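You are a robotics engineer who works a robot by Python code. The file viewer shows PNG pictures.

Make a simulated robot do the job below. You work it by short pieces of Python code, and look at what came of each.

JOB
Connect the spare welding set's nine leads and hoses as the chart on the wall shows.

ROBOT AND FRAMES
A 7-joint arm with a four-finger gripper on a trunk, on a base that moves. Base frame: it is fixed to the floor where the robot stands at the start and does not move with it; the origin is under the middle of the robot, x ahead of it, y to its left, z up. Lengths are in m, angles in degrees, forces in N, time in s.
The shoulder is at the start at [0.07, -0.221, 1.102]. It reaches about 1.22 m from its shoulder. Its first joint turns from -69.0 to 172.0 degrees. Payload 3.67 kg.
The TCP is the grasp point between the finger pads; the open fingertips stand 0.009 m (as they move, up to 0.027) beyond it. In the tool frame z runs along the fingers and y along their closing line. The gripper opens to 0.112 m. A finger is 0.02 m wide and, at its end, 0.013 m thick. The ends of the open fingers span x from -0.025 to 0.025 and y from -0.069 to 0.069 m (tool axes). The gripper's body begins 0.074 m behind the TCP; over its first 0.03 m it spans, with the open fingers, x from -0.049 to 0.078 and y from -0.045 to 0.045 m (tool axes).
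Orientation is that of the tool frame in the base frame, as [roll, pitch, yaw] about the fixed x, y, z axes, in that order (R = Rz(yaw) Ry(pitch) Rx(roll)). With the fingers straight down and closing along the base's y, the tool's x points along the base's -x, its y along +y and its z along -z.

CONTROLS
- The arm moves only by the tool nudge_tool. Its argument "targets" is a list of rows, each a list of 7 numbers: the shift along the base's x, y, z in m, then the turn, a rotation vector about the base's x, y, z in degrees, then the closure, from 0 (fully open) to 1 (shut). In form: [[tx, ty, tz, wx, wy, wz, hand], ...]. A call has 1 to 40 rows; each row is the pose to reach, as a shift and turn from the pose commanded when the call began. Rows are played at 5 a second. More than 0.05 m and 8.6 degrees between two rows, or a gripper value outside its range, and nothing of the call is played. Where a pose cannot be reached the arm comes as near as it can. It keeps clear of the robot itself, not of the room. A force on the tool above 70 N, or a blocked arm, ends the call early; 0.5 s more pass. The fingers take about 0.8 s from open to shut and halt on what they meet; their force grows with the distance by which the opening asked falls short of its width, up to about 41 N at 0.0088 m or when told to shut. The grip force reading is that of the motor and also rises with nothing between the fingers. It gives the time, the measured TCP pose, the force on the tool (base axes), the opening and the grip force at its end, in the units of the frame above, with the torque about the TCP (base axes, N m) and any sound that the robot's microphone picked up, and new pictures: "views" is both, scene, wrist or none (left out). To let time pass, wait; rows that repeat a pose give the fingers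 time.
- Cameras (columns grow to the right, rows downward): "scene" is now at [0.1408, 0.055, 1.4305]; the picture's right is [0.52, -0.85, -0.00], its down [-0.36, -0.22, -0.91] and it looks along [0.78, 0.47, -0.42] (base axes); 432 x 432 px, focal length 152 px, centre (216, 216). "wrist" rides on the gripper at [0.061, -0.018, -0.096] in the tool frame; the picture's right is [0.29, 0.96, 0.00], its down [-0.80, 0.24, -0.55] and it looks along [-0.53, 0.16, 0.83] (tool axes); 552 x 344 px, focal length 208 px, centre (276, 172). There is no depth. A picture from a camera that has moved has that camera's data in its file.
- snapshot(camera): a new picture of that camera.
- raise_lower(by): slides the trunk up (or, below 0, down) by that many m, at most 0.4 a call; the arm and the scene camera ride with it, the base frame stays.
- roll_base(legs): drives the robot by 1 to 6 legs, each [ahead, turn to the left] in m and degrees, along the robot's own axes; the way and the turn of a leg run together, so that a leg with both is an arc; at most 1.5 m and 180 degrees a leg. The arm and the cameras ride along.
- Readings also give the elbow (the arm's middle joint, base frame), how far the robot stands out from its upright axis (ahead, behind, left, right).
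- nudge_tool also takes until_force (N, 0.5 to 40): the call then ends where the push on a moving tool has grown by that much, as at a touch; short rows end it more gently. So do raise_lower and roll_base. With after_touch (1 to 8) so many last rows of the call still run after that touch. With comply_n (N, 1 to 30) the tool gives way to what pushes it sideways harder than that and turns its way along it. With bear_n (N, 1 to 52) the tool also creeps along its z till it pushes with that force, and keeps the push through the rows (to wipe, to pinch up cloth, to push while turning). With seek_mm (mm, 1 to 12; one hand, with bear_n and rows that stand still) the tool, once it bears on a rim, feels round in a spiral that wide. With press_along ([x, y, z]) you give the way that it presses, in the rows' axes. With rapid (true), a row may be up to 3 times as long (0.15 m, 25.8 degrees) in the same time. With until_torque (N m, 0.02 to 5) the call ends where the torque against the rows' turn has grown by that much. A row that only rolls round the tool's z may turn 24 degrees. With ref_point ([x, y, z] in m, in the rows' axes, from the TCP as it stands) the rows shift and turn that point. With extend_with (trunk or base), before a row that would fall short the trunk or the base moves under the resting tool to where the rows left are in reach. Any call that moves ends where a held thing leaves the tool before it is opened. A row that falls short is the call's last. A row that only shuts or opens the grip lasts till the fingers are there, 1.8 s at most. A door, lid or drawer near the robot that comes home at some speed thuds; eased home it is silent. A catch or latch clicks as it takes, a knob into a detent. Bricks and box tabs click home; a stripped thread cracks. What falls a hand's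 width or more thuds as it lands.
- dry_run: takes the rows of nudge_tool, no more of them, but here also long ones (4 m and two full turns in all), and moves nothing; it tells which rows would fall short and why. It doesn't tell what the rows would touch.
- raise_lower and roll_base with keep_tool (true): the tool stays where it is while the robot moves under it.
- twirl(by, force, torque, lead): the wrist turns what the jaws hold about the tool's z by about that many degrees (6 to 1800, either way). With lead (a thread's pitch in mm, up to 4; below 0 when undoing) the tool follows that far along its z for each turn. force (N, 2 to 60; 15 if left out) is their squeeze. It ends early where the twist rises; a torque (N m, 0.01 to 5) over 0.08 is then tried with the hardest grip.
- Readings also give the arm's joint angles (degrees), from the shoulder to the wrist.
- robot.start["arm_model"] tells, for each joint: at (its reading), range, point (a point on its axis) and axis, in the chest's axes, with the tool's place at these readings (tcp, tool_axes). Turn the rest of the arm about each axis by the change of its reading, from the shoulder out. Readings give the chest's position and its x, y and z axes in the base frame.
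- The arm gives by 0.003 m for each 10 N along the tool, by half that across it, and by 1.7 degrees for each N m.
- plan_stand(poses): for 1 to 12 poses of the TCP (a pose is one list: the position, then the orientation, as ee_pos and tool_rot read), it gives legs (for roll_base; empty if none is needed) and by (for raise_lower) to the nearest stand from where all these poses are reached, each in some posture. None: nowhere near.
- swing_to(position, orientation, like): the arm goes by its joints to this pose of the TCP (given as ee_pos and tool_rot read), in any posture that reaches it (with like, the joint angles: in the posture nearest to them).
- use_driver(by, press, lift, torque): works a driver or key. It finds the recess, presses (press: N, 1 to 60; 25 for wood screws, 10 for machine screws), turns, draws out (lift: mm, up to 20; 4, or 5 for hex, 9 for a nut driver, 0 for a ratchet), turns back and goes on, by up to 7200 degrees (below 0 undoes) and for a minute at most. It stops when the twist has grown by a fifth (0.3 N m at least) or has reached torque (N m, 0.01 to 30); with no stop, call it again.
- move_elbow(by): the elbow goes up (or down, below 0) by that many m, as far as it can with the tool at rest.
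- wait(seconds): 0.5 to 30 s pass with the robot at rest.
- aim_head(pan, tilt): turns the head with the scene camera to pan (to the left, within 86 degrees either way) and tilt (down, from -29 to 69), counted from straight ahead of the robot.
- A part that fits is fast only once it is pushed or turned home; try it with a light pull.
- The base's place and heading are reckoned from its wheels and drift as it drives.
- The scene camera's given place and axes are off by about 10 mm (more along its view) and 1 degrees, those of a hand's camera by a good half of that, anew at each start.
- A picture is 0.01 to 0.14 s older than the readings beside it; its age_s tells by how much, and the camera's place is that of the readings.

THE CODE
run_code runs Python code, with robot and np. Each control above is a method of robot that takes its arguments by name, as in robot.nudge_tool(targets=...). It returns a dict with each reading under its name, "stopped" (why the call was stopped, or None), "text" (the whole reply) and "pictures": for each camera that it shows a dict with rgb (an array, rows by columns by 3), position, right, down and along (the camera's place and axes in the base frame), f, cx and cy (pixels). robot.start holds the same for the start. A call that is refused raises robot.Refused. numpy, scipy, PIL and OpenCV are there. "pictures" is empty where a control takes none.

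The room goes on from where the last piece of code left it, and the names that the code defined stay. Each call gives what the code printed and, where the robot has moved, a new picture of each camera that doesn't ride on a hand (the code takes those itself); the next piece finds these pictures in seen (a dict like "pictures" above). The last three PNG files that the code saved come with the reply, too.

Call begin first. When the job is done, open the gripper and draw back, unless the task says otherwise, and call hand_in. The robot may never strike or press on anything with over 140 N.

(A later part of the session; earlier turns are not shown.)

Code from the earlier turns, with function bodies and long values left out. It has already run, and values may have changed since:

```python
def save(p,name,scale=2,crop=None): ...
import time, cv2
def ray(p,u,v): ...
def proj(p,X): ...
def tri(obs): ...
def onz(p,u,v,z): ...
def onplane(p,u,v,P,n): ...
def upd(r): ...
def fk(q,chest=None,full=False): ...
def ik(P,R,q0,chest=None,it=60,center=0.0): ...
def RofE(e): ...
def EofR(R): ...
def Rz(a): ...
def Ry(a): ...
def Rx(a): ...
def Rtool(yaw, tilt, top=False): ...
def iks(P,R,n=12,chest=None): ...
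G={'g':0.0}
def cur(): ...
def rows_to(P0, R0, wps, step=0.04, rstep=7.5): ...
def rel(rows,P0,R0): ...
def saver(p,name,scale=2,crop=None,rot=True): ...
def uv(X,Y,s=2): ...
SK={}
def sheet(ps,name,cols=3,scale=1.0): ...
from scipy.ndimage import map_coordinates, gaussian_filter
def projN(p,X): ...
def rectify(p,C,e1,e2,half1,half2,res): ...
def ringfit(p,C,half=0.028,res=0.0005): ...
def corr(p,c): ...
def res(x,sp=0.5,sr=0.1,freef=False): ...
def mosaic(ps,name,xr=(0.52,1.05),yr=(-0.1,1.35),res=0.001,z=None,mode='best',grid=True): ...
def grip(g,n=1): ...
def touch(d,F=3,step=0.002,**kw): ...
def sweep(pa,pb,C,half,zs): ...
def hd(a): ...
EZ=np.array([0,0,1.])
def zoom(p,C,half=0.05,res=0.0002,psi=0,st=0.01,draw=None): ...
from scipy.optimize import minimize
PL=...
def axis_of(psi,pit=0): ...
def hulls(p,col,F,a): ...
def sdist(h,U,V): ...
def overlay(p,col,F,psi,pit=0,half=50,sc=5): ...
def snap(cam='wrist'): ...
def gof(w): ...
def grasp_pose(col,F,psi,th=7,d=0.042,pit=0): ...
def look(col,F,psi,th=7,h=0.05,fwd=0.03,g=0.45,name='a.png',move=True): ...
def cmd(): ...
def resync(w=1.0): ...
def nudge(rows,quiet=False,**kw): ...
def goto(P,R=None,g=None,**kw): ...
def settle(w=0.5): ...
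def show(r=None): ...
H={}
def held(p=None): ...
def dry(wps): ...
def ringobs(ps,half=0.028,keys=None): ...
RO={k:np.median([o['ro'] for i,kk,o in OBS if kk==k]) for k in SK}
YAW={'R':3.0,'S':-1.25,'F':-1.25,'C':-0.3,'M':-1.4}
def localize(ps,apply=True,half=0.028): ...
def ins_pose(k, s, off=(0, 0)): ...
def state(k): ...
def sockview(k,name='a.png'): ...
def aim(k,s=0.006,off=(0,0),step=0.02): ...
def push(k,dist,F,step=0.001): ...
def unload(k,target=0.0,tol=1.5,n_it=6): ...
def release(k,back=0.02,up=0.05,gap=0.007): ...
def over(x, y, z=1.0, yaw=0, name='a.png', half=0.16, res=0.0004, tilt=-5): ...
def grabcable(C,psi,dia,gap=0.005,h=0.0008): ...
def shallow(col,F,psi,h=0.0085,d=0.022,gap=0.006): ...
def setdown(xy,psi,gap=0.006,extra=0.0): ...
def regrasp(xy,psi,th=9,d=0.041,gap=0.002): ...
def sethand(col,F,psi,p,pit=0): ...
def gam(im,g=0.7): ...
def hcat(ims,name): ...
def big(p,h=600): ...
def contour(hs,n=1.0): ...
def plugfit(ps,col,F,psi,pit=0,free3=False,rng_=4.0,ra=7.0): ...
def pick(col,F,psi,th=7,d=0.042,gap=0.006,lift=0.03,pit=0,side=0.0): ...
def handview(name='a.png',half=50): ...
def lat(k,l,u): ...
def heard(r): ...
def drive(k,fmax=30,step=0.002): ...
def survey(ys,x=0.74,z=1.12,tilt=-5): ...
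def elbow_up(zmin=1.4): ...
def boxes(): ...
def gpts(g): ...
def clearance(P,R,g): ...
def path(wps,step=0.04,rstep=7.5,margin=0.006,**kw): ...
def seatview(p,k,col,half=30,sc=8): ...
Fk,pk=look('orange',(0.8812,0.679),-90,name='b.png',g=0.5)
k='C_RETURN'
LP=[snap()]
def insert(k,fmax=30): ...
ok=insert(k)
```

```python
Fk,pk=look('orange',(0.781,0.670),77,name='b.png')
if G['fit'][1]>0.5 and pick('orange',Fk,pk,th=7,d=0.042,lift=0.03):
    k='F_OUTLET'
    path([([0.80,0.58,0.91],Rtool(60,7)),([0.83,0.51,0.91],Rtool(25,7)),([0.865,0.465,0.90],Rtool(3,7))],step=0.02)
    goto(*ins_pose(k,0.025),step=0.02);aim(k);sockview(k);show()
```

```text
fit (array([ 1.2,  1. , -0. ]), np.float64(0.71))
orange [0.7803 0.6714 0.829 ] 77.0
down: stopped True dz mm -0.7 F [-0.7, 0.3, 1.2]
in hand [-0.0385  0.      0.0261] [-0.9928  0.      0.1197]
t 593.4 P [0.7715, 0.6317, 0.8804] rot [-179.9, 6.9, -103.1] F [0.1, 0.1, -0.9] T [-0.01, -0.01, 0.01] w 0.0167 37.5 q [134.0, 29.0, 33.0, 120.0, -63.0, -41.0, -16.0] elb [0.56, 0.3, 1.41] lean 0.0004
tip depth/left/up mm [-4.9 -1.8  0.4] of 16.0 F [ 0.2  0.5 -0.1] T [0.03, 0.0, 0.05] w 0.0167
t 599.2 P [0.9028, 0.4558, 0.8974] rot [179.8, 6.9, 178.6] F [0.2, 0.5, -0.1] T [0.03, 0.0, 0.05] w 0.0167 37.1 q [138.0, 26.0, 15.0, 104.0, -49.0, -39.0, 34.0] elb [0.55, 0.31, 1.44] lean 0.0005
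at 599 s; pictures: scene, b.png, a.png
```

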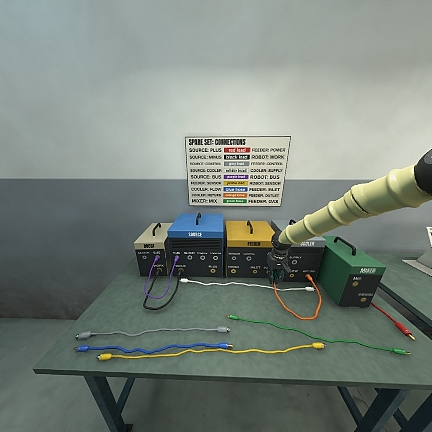

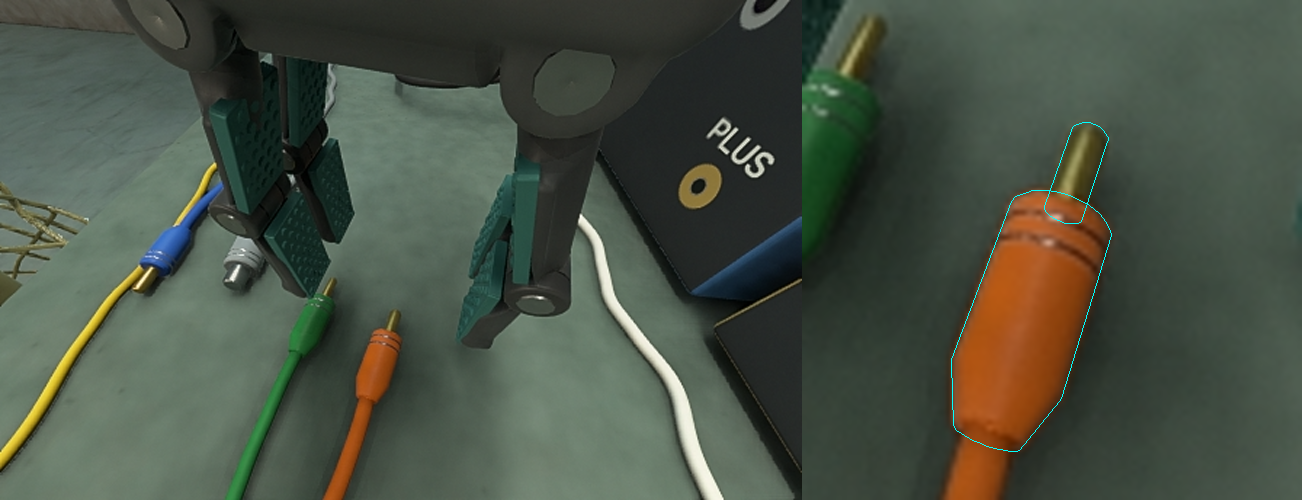

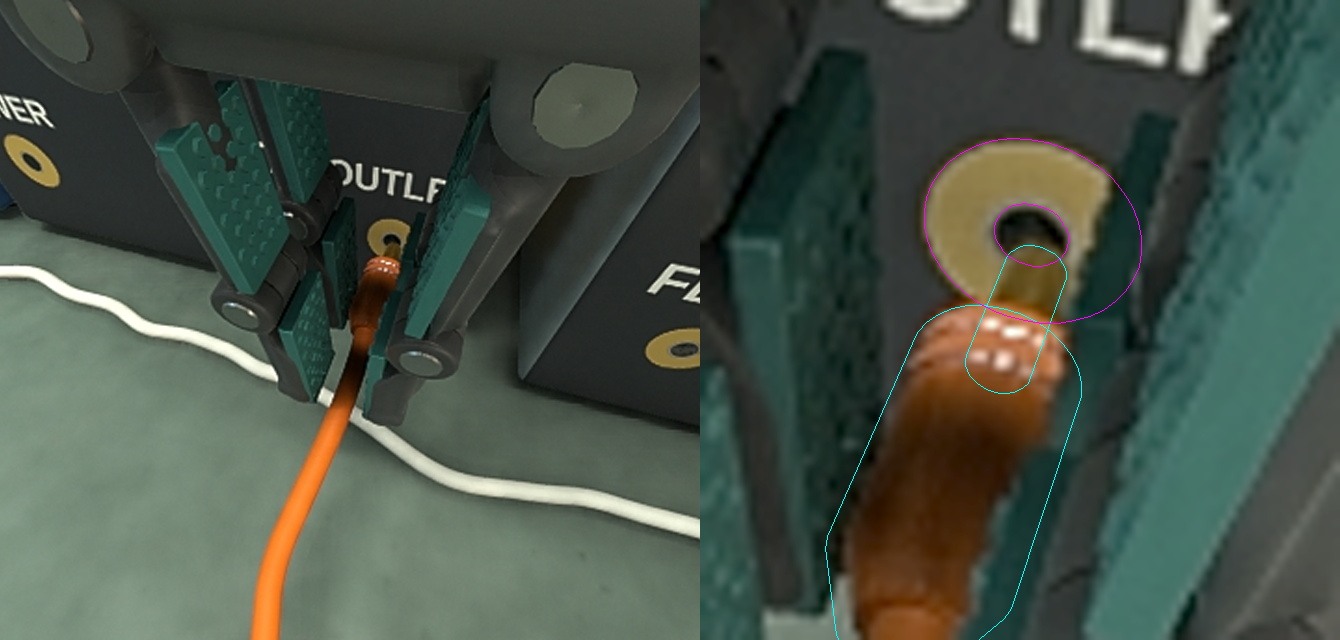

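```python
def trim(k,off=(0,0),tol=0.6):
    for i in range(4):
        s=state(k);e=np.array(off)*1e3-s[1:]
        if np.abs(e).max()<tol:break
        lat(k,*(0.8*e/1e3));settle(0);snap()
    return s
trim(k)
ok=insert(k);print(ok);sockview(k,'b.png')
if ok:
    release(k,gap=0.005);path([([0.82,0.47,0.99],Rtool(0,5)),([0.70,0.7,1.0],Rtool(-50,0))]);p=over(0.655,0.74,z=0.98,yaw=-90,half=0.12,res=0.0003)
```

```text
tip depth/left/up mm [-4.8 -1.8  0.2] of 16.0 F [ 0.2  0.5 -0.1] T [0.03, 0.0, 0.05] w 0.0167
tip depth/left/up mm [-4.8  0.7  0.4] of 16.0 F [-0.1  0.5  0. ] T [0.03, -0.02, 0.01] w 0.0167
tip depth/left/up mm [-4.6  0.3 -0.1] of 16.0 F [0.3 0.1 0.3] T [0.01, -0.05, -0.02] w 0.0167
  !! stopped in row 11: the force on the tool changed by as much as was asked; the commanded pose now lies on the row's line, as far along as the tool got
tip depth/left/up mm [ 1.9  0.1 -0.6] of 16.0 F [-0.7  0.6 -0.3] T [0.01, 0.0, 0.06] w 0.0167
  5.4:0(3,-1)   5.9:2(2,-1)   5.5:5(2,-1)   8.3:3(1,0)   8.9:4(2,-0)   9.8:5(1,0)   10.8:7(1,0)   10.6:11(-0,1) 
tip depth/left/up mm [10.6  0.9 -1.3] of 16.0 F [-11.   -0.1   0.6] T [0.02, 0.15, 0.01] w 0.0167
  11.9:15(1,1)   16.0:11(-0,0) heard: snap   17.1:13(1,1) 
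tip depth/left/up mm [17.   0.6 -0.4] of 16.0 F [-15.9   2.2   1.8] T [0.07, 0.21, -0.04] w 0.0167
tip depth/left/up mm [17.1  0.6 -0.2] of 16.0 F [ 5.3 -0.3 -2.1] T [0.02, -0.03, -0.02] w 0.0167
tip depth/left/up mm [17.   0.8 -0.3] of 16.0 F [-0.9  2.6 -1.9] T [0.08, 0.05, 0.08] w 0.0167
True
at 623 s; pictures: scene, b.png, a.png
```

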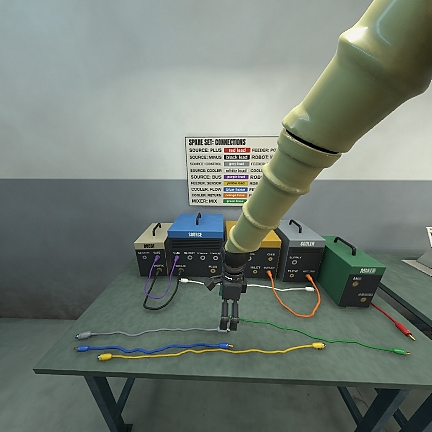

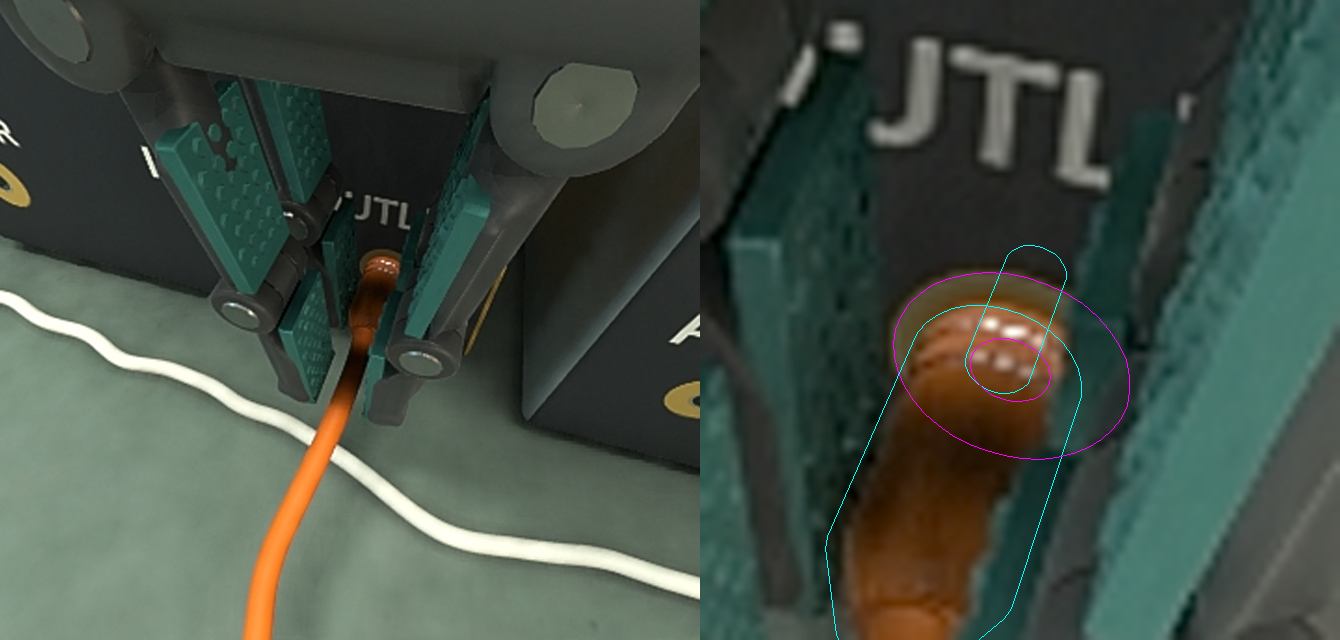

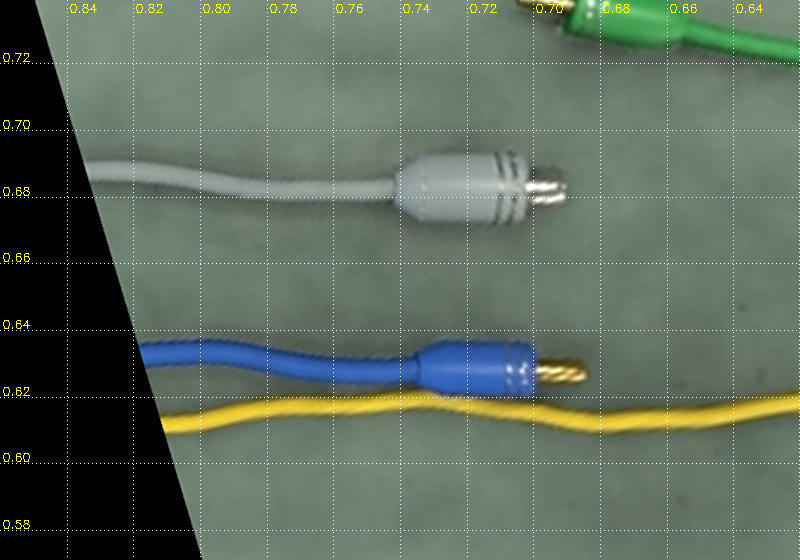

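```python
o=plugfit([p],'blue',(0.628,0.700),-91);print(o)
goto([0.63,0.72,0.92],Rtool(-90,0),0.7)
if shallow('blue',o[0],o[1],h=0.0050,d=0.018,gap=0.004):
    goto(cmd()[0]+EZ*0.02,step=0.01)
    goto([0.655,0.64,0.875],Rtool(-82,0),step=0.02)
    setdown((0.664,0.595),-82)
    Fk,pk=look('blue',(0.664,0.595),-82)
```

```text
fit (array([-0.4, -0.1,  0.3]), np.float64(0.77))
(array([0.628 , 0.7004, 0.829 ]), np.float64(-90.72574544569669), np.float64(0.0))
down dz 0.8 False [-0.4, 0.8, 1.5]
w 0.0168 18.1
dz 0.4
fit (array([-1.8, -2.3, -0.2]), np.float64(0.71))
blue [0.6614 0.5964 0.829 ] -82.2
at 640 s; pictures: scene, a.png
```

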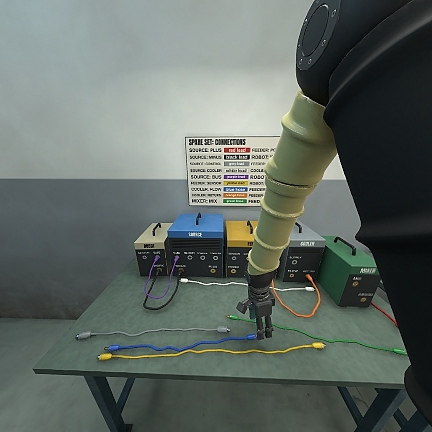

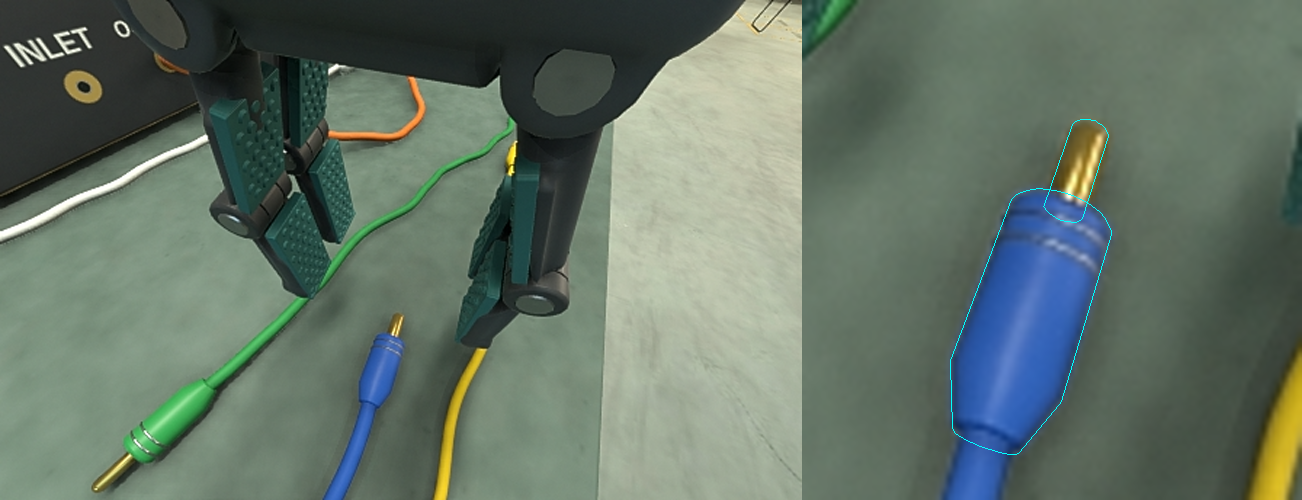

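```python
if pick('blue',Fk,pk,th=7,d=0.042,lift=0.03):
    wps=[([0.65,0.68,1.0],Rtool(-85,7)),([0.645,0.76,1.2],Rtool(-85,12)),([0.645,0.78,1.37],Rtool(-80,20))]
    if dry(wps+[([0.83,0.70,1.37],Rtool(-80,20))]):
        path(wps,step=0.02);robot.wait(seconds=1.0);settle();show()
        S=snap('scene');save(S,'a.png',3,(60,100,380,380))
```

```text
down: stopped True dz mm -0.9 F [0.0, 0.8, 1.4]
in hand [-0.0375  0.      0.0264] [-0.9922  0.      0.1248]
t 649.7 P [0.6554, 0.6383, 0.879] rot [180.0, 7.0, 97.6] F [-0.2, 1.2, -1.0] T [0.01, -0.01, 0.01] w 0.0171 34.7 q [153.0, -13.0, 12.0, 133.0, -5.0, -19.0, 104.0] elb [0.47, 0.65, 1.55] lean 0.0002
every row is in reach
t 657.9 P [0.6459, 0.7798, 1.3709] rot [-179.9, 20.4, 99.9] F [-0.5, 0.2, -0.8] T [-0.01, -0.02, -0.02] w 0.0171 35.1 q [164.0, 12.0, 57.0, 98.0, -33.0, -98.0, 138.0] elb [0.37, 0.45, 1.6] lean 0.0002
at 659 s; pictures: scene, a.png
```

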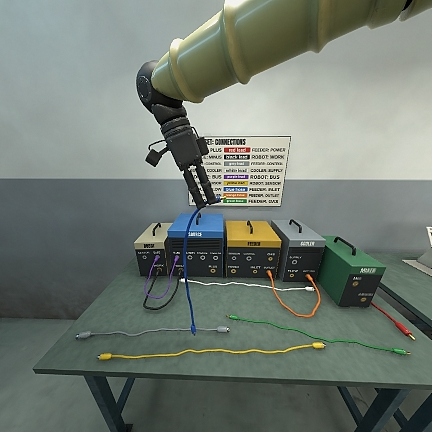

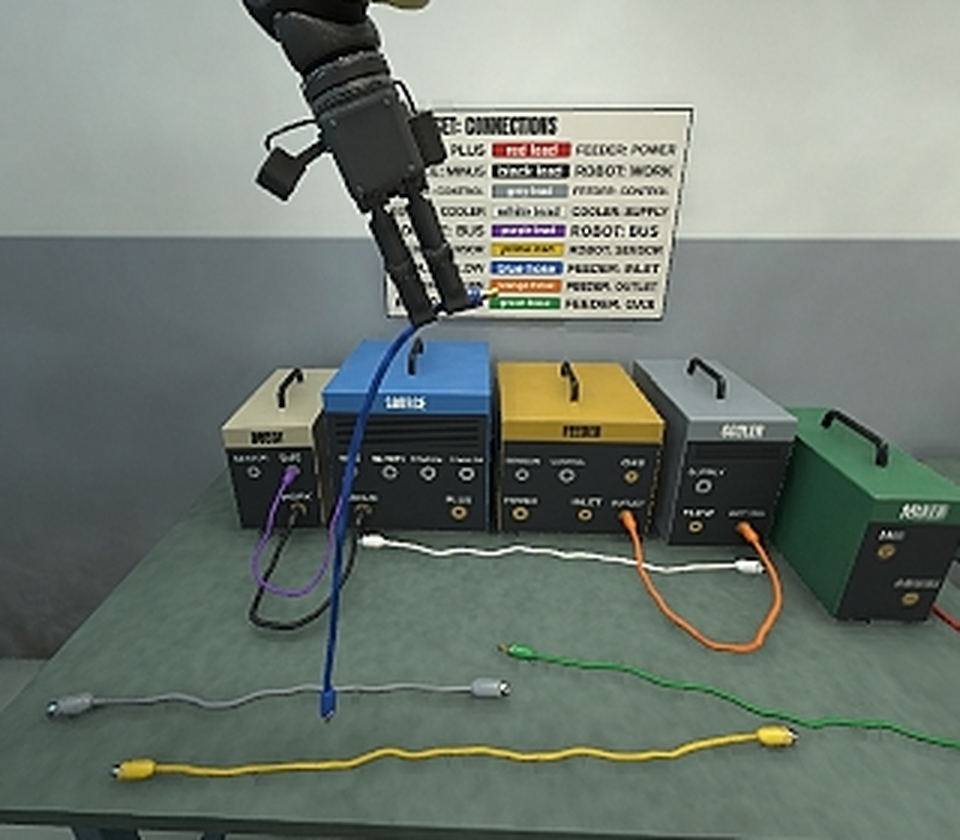

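```python
goto([0.84,0.73,1.37],Rtool(-80,20),step=0.008);robot.wait(seconds=6);settle()
S1_=snap('scene')
path([([0.84,0.72,1.33],Rtool(-80,20)),([0.84,0.62,1.22],Rtool(-85,15)),([0.83,0.50,1.08],Rtool(-85,10)),([0.81,0.41,0.99],Rtool(-75,7))],step=0.012);settle();show()
S=snap('scene')
f=lambda S:cv2.resize(np.asarray(S['rgb'])[180:370,130:370],None,fx=3,fy=3,interpolation=cv2.INTER_CUBIC)
hcat([f(S1_),f(S)],'a.png')
```

```text
t 685.8 P [0.8091, 0.411, 0.9903] rot [179.9, 7.3, 104.7] F [0.5, 0.3, -0.2] T [-0.02, 0.0, 0.03] w 0.0171 35.2 q [145.0, 46.0, 29.0, 114.0, -68.0, -68.0, 120.0] elb [0.45, 0.17, 1.4] lean 0.0005
at 686 s; pictures: scene, a.png
```

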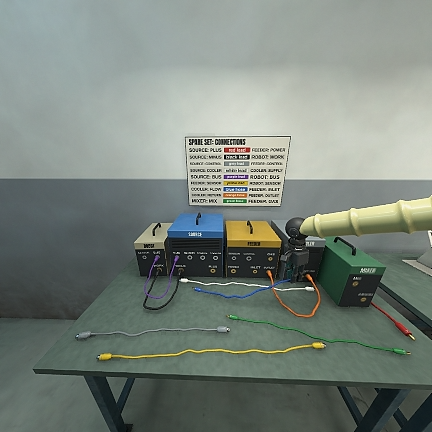

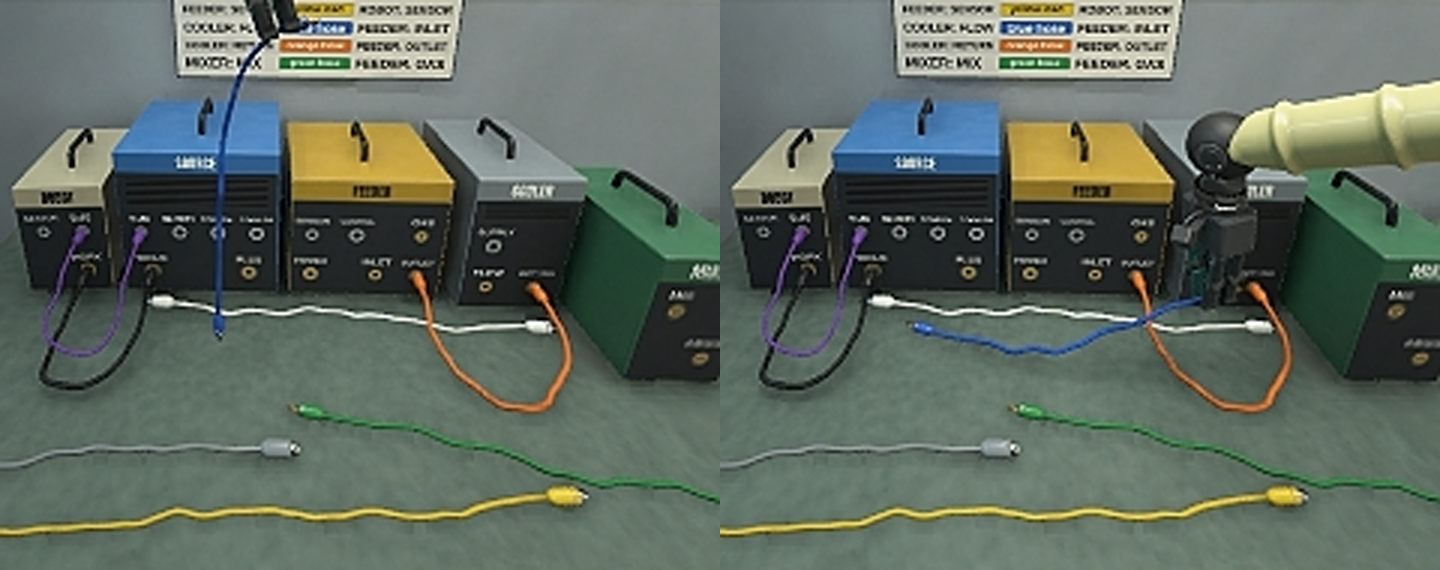

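```python
k='C_FLOW'
path([([0.81,0.36,0.97],Rtool(-40,7)),([0.845,0.342,0.95],Rtool(-2,7))],step=0.02)
goto(*ins_pose(k,0.02),step=0.015);aim(k);trim(k);sockview(k);show()
```

```text
tip depth/left/up mm [-7.4  0.7 -0.2] of 16.0 F [ 0.5  0.8 -0.4] T [0.04, 0.0, -0.06] w 0.0171
tip depth/left/up mm [-7.4  0.7 -0.2] of 16.0 F [ 0.5  0.8 -0.4] T [0.04, 0.0, -0.06] w 0.0171
tip depth/left/up mm [-6.  -0.7 -0.2] of 16.0 F [ 0.   1.  -1.3] T [-0.01, -0.02, -0.06] w 0.0171
tip depth/left/up mm [-6.5  1.1  1.1] of 16.0 F [ 1.2  0.2 -1.4] T [0.03, -0.02, -0.04] w 0.0171
tip depth/left/up mm [-5.5 -1.1 -0.6] of 16.0 F [-0.3 -0.4 -0.1] T [-0.01, 0.01, 0.02] w 0.0171
t 696.2 P [0.8758, 0.3403, 0.8967] rot [-180.0, 7.1, 179.7] F [0.0, 0.9, -0.7] T [0.02, -0.01, -0.05] w 0.0171 35.3 q [132.0, 55.0, 34.0, 105.0, -76.0, -61.0, 38.0] elb [0.46, 0.12, 1.3] lean 0.0007
at 696 s; pictures: scene, a.png
```

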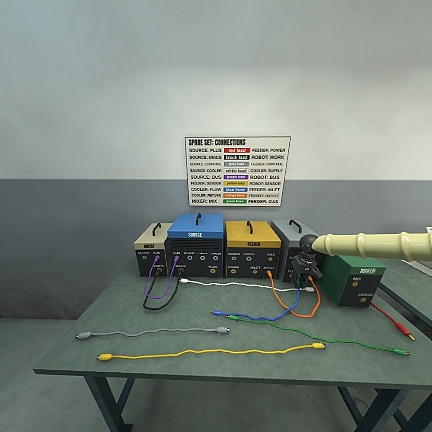

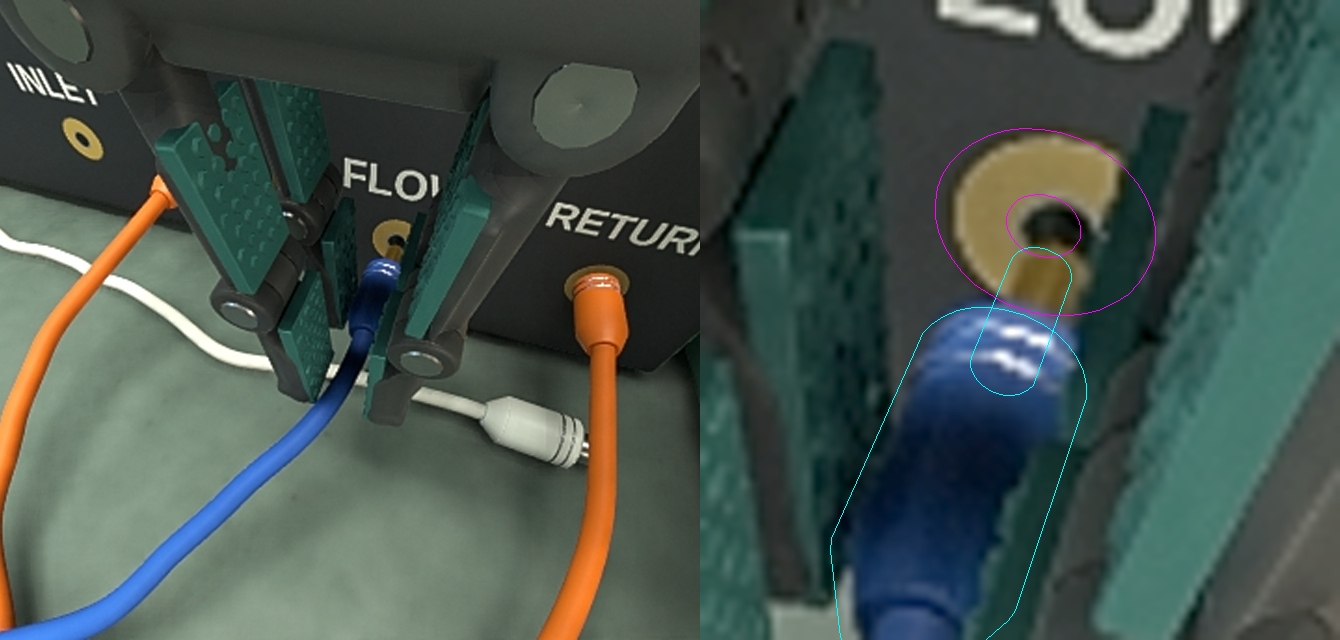

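```python
def ringoff(p,k):
    yaw=YAW[k[0]];l=hd(yaw+90);t=np.radians(np.linspace(-25,105,50))   # 0: left, 90: top
    I=np.asarray(p['rgb']).astype(np.float32);I=gaussian_filter(0.8*I[...,0]+0.2*I[...,1],0.5)
    e=np.cos(t)[:,None]*l+np.sin(t)[:,None]*EZ
    def sc(x):
        C=SK[k]+l*x[0]/1e3+EZ*x[1]/1e3;v=[]
        for dr in(-0.7,0.7):
            u,w,_=projN(p,C+e*(RO[k]+dr)/1e3);v.append(map_coordinates(I,[w-0.5,u-0.5],order=1))
        return -np.mean(v[0]-v[1])
    c=min(([a,b] for a in np.arange(-4,4.1,0.5) for b in np.arange(-4,4.1,0.5)),key=sc)
    o=minimize(sc,c,method='Nelder-Mead',options=dict(initial_simplex=np.array([c,np.add(c,[0.3,0]),np.add(c,[0,0.3])]),xatol=0.02))
    return o.x,-o.fun
def vstate(k):
    p=snap();x,q=ringoff(p,k);F,psi,pit=held(p);yaw=YAW[k[0]];lp=PL[H['col']][5]/1e3
    T=F+axis_of(psi,pit)*lp-SK[k];s=np.array([T@hd(yaw),T@hd(yaw+90)-x[0]/1e3-0.0004,T[2]-x[1]/1e3])*1e3
    print('seen: depth/left/up',s.round(1),'ring off',x.round(1),'q',round(q));return s,q
def trim(k,off=(0,0),tol=0.5):
    for i in range(3):
        s,q=vstate(k);e=np.array(off)*1e3-s[1:]
        if np.abs(e).max()<tol or q<15 or i==2:break
        lat(k,*(0.75*e/1e3));settle(0)
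    return s
def aim(k,s=0.006,off=(0,0),step=0.02):
    P,R=ins_pose(k,s,off);goto(P,R,step=step);settle();snap();resync(0.4);goto(P,R);settle(0);return trim(k,off)
trim(k)
ok=insert(k);print(ok);sockview(k,'b.png')
if ok:
    release(k,gap=0.005);path([([0.83,0.36,0.99],Rtool(0,5)),([0.78,0.6,1.0],Rtool(20,0))]);p=over(0.76,0.73,z=1.0,yaw=0,half=0.14)
```

```text
seen: depth/left/up [-5.1  0.5 -0.5] ring off [-2.3 -0.6] q 64
seen: depth/left/up [-6.9  0.   0.9] ring off [ 0.5 -0.3] q 61
seen: depth/left/up [-5.9 -0.1  0.2] ring off [-0.3 -1.1] q 67
  !! stopped in row 14: the force on the tool changed by as much as was asked; the commanded pose now lies on the row's line, as far along as the tool got
tip depth/left/up mm [5.9 1.4 0.5] of 16.0 F [-0.8  1.8 -2.2] T [0.06, 0.07, 0.05] w 0.0171
  5.9:6(2,-0)   8.8:3(4,-2)   10.1:5(1,-1)   10.7:9(1,-1)   11.7:13(2,-1)   12.2:13(2,-2)   14.9:12(-1,-1) heard: snap   17.0:18(2,-1) 
tip depth/left/up mm [17.   1.6 -1.2] of 16.0 F [-18.4   1.9  -0.7] T [0.07, 0.35, 0.0] w 0.0171
tip depth/left/up mm [16.3 -0.2 -0.8] of 16.0 F [ 4.5  1.5 -2.1] T [0.04, 0.03, 0.0] w 0.0171
tip depth/left/up mm [16.2 -0.2 -0.9] of 16.0 F [ 0.1  2.  -2.3] T [0.07, 0.14, 0.06] w 0.0171
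True
at 716 s; pictures: scene, b.png, a.png
```

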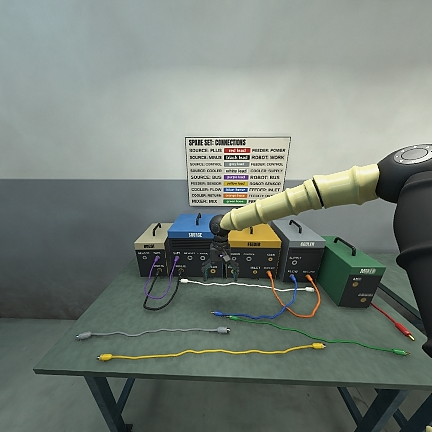

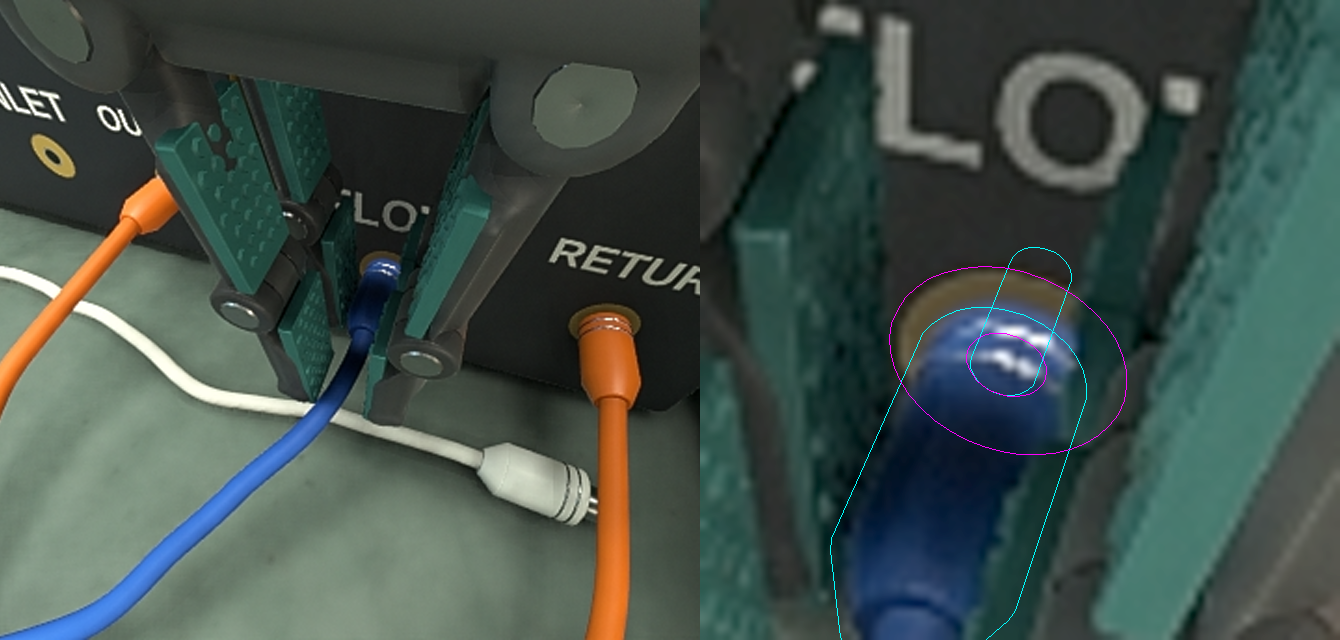

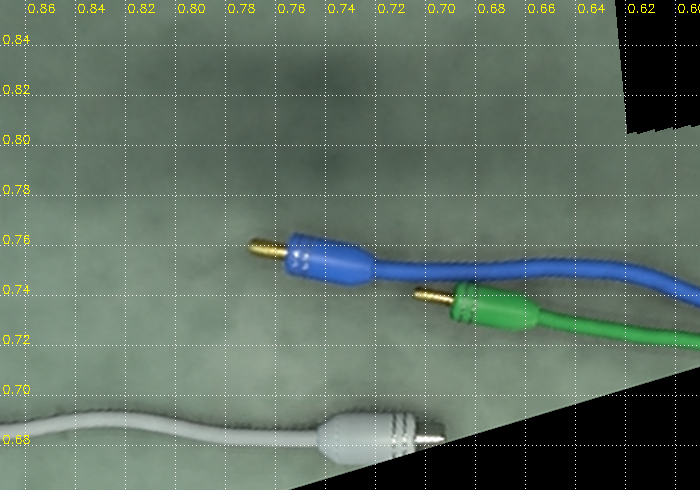

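```python
Fk,pk=look('blue',(0.757,0.755),80,name='b.png')
if G['fit'][1]>0.5 and pick('blue',Fk,pk,th=7,d=0.0415,lift=0.03,gap=0.004):
    k='F_INLET'
    path([([0.79,0.66,0.92],Rtool(60,7)),([0.83,0.58,0.92],Rtool(25,7)),([0.865,0.54,0.91],Rtool(3,7))],step=0.02)
    goto(*ins_pose(k,0.025),step=0.02);aim(k);sockview(k);show()
```

```text
fit (array([ 1.9, -0.9, -1.5]), np.float64(0.65))
blue [0.7587 0.7566 0.829 ] 78.5
down: stopped True dz mm -0.5 F [0.0, 0.4, 0.7]
in hand [-0.0388  0.      0.0266] [-0.9925  0.      0.1226]
t 730.5 P [0.7509, 0.7156, 0.8803] rot [179.9, 7.1, -101.7] F [-0.5, -0.6, -0.6] T [-0.02, -0.01, 0.02] w 0.0167 35.5 q [120.0, 32.0, 54.0, 121.0, -76.0, -55.0, -1.0] elb [0.62, 0.28, 1.32] lean 0.0004
seen: depth/left/up [-5.8 -0.2 -1.3] ring off [-0.1  0.8] q 72
seen: depth/left/up [-6.3  0.4  0.7] ring off [ 0.4 -0.2] q 71
seen: depth/left/up [-5.5 -0.1 -1. ] ring off [-1.1  0.4] q 67
t 738.9 P [0.9038, 0.5316, 0.8972] rot [-179.9, 6.8, 178.5] F [-0.2, 0.5, -0.4] T [0.01, -0.01, -0.01] w 0.0167 36.1 q [126.0, 38.0, 41.0, 105.0, -73.0, -57.0, 54.0] elb [0.57, 0.23, 1.34] lean 0.0005
at 739 s; pictures: scene, b.png, a.png
```

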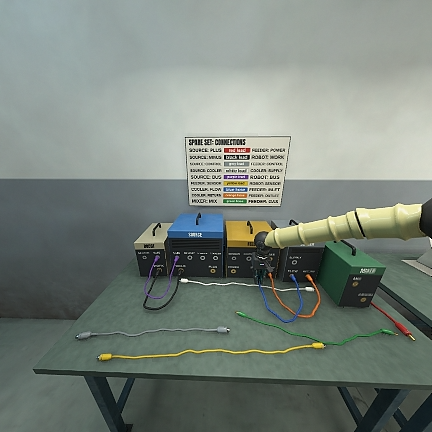

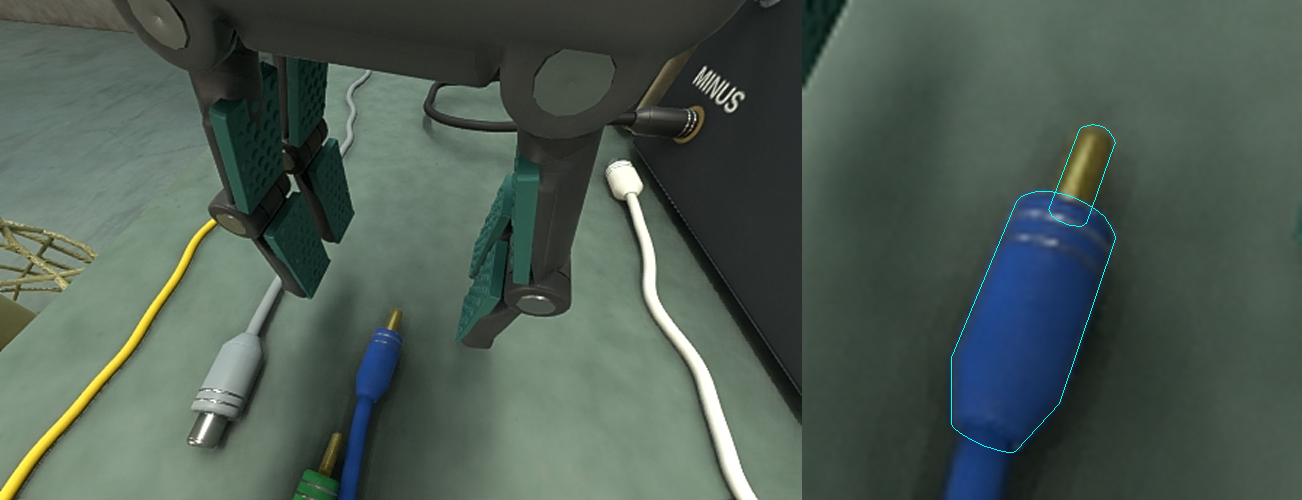

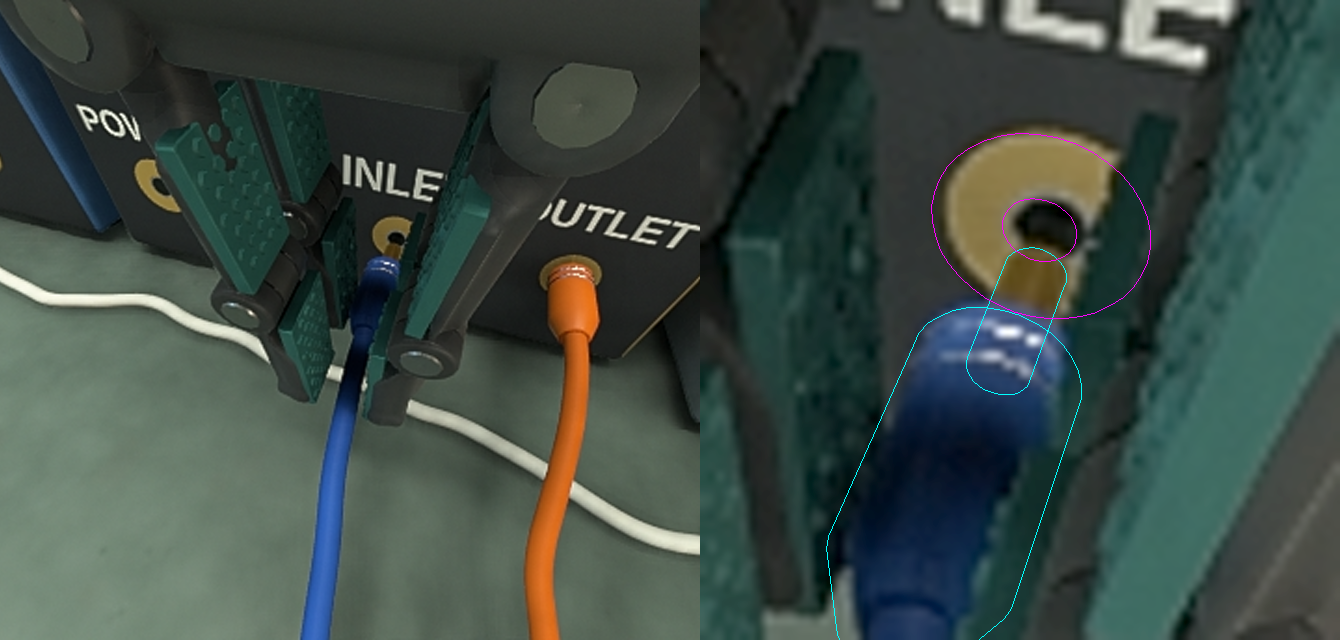

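```python
lat(k,0,0.0005)
ok=insert(k);print(ok);sockview(k,'b.png')
if ok:
    release(k,gap=0.005);goto([0.82,0.53,1.02],Rtool(0,0));elbow_up(1.45)
    TS=survey([0.33,0.55,0.8,1.05],x=0.70,z=1.1);mosaic(TS,'a.png');show()
```

```text
!! stopped in row 14: the force on the tool changed by as much as was asked; the commanded pose now lies on the row's line, as far along as the tool got
tip depth/left/up mm [ 5.2  0.4 -1.1] of 16.0 F [ 0.8  0.8 -1.6] T [0.07, 0.01, 0.03] w 0.0167
  5.5:6(0,-0)   8.7:2(-0,-2)   11.0:5(1,-2)   10.6:9(1,-1)   11.1:11(-1,0)   12.6:15(-0,-1)   15.1:11(-0,-1) heard: snap   16.7:16(0,0) 
tip depth/left/up mm [16.7  0.6 -0.9] of 16.0 F [-15.8   0.5   0. ] T [0.01, 0.28, -0.04] w 0.0167
tip depth/left/up mm [15.6  1.1  0.1] of 16.0 F [ 4.8  1.2 -2.8] T [-0.03, -0.02, 0.02] w 0.0167
tip depth/left/up mm [15.6  1.3  0.2] of 16.0 F [-1.2  2.3 -3.5] T [0.04, 0.14, 0.06] w 0.0167
True
t 766.0 P [0.7003, 1.0502, 1.1021] rot [179.8, -5.0, 179.7] F [0.2, -0.2, -0.5] T [0.02, -0.01, 0.02] w 0.1115 0.1 q [137.0, -6.0, 63.0, 90.0, -33.0, -69.0, 72.0] elb [0.57, 0.62, 1.48] lean 0.0003
at 766 s; pictures: scene, b.png, a.png
```

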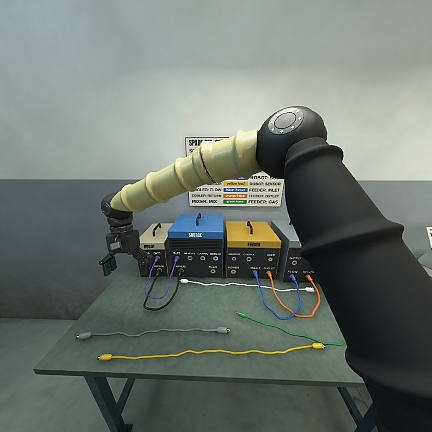

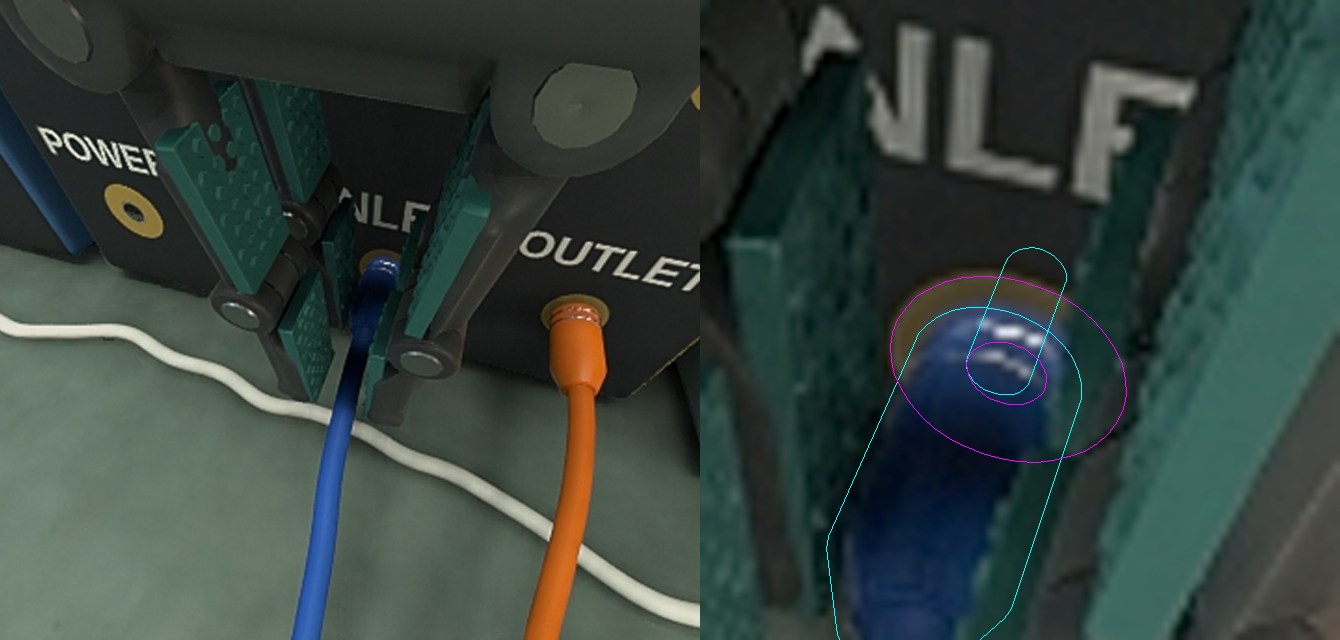

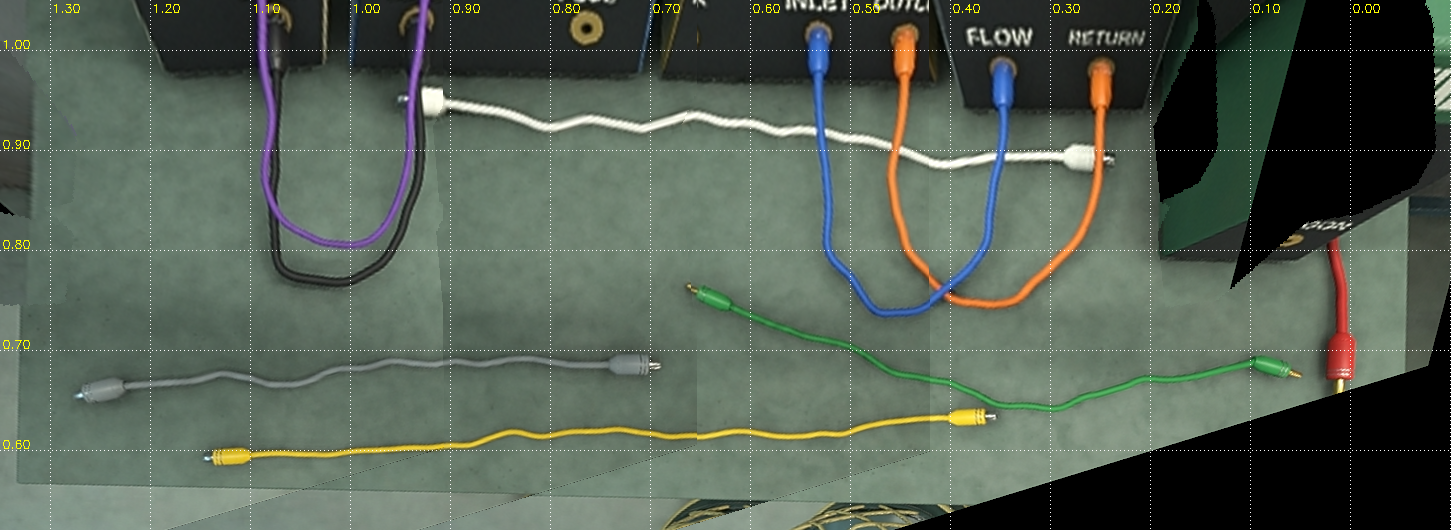

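```python
path([([0.68,0.6,1.08],Rtool(-40,0),0.5),([0.66,0.35,1.05],Rtool(-90,0))]);elbow_up(1.5);show()
wps=[([0.65,0.15,1.0],Rtool(-130,0)),([0.66,0.012,0.93],Rtool(-178,0)),([0.695,0.012,0.85],Rtool(-179,0))]
dry(wps)
for d,th in((0.02,0),(0.03,3),(0.042,9)):
    P,R=grasp_pose('red',np.array([0.672,0.011,0.8315]),180,th,d);print(d,th,clearance(P,R,0.7))
```

```text
t 771.6 P [0.6589, 0.3509, 1.0484] rot [-179.8, 0.0, 89.9] F [0.2, 0.5, -0.1] T [-0.05, -0.01, -0.03] w 0.112 0.1 q [170.0, 67.0, 20.0, 127.0, -67.0, -83.0, 132.0] elb [0.28, 0.06, 1.32] lean 0.0006
would fall short: row 7, 8 (row 7: joint 1, 6, 7 at its end (1 is at the shoulder); short by 0.037 m and 13.0 degrees; another posture of the arm reaches the last pose; with extend_with the robot looks for a place from which the rows are in reach)
0.02 0 0.006080723272951331
0.03 3 0.0026602756081188506
0.042 9 -0.0023472285375628205
at 772 s; pictures: scene
```

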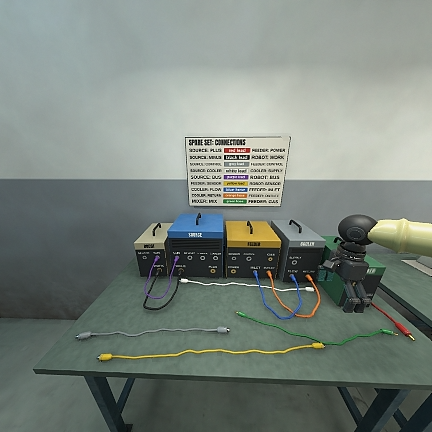

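```python
goto([0.62,0.62,1.08],Rtool(-20,0))
r=upd(robot.raise_lower(by=0.13));settle(1);show()
r=upd(robot.roll_base(legs=[[0,-90],[0.33,0],[0,90]]));print(r['stopped'],r['robot x, y, heading']);settle(1);show()
```

```text
cmd off by [-0.0001 -0.0011  0.1294]
t 776.7 P [0.6199, 0.6189, 1.2094] rot [179.8, 0.2, 160.0] F [-0.7, 0.6, -0.4] T [-0.03, 0.02, -0.01] w 0.112 0.0 q [144.0, 45.0, 57.0, 134.0, -57.0, -74.0, 93.0] elb [0.45, 0.18, 1.55] lean 0.0005
None [0.1267, 0.428, 1.2]
  cmd off by [-0.0092 -0.3172  0.0005]
t 787.2 P [0.6107, 0.3017, 1.2099] rot [179.6, 0.2, 161.0] F [0.3, 0.2, -0.2] T [0.0, 0.01, 0.02] w 0.112 0.1 q [144.0, 45.0, 57.0, 134.0, -57.0, -74.0, 93.0] elb [0.45, -0.14, 1.55] lean 0.0005
at 787 s; pictures: scene
```

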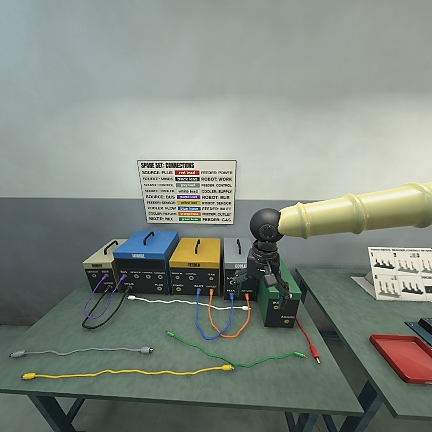

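```python
LP=[]
for P,R in[([0.74,0.72,1.05],Rtool(0,30)),([0.72,0.48,1.05],Rtool(0,30)),([0.68,0.25,1.05],Rtool(-10,30)),([0.66,0.08,1.03],Rtool(0,25))]:
    goto(P,R,0);settle();LP.append(snap())
SKold={k:v.copy() for k,v in SK.items()}
ob=localize(LP,True,half=0.05)
goto([0.68,-0.02,1.12],Rtool(0,10));settle();p=snap();show()
hcat([big(LP[3],450),big(p,450)],'b.png')
mosaic([p,LP[3]],'a.png',(0.52,1.25),(-0.15,0.35),0.001);
```

```text
!! out of reach, approached as far as the arm can: row 6 (row 6: joint 4 at its end (1 is at the shoulder); short by 0.011 m and 0.0 degrees)
  cmd off by [0.0025 0.0107 0.0007]
  !! out of reach, approached as far as the arm can: row 1 (row 1: joint 4 at its end (1 is at the shoulder); short by 0.025 m and 1.0 degrees)
  cmd off by [0.0237 0.1675 0.0179]
obs [(0, 'F_SENSOR'), (1, 'F_CONTROL'), (1, 'F_GAS'), (2, 'S_COOLER'), (2, 'S_PLUS'), (2, 'F_POWER'), (2, 'C_SUPPLY'), (3, 'S_COOLER'), (3, 'S_PLUS'), (3, 'F_POWER'), (3, 'C_SUPPLY')]
shift mm,deg [-14.77   5.44   0.34   0.28] +- [0.71 0.38 0.37 0.11] rms 0.06188770188310371
t 800.5 P [0.6809, -0.0184, 1.122] rot [179.7, 10.4, -179.9] F [0.2, -0.2, 0.0] T [0.03, 0.03, 0.01] w 0.112 0.1 q [169.0, 83.0, 20.0, 128.0, -86.0, -84.0, 42.0] elb [0.26, -0.31, 1.31] lean 0.0013
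at 800 s; pictures: scene, b.png, a.png
```

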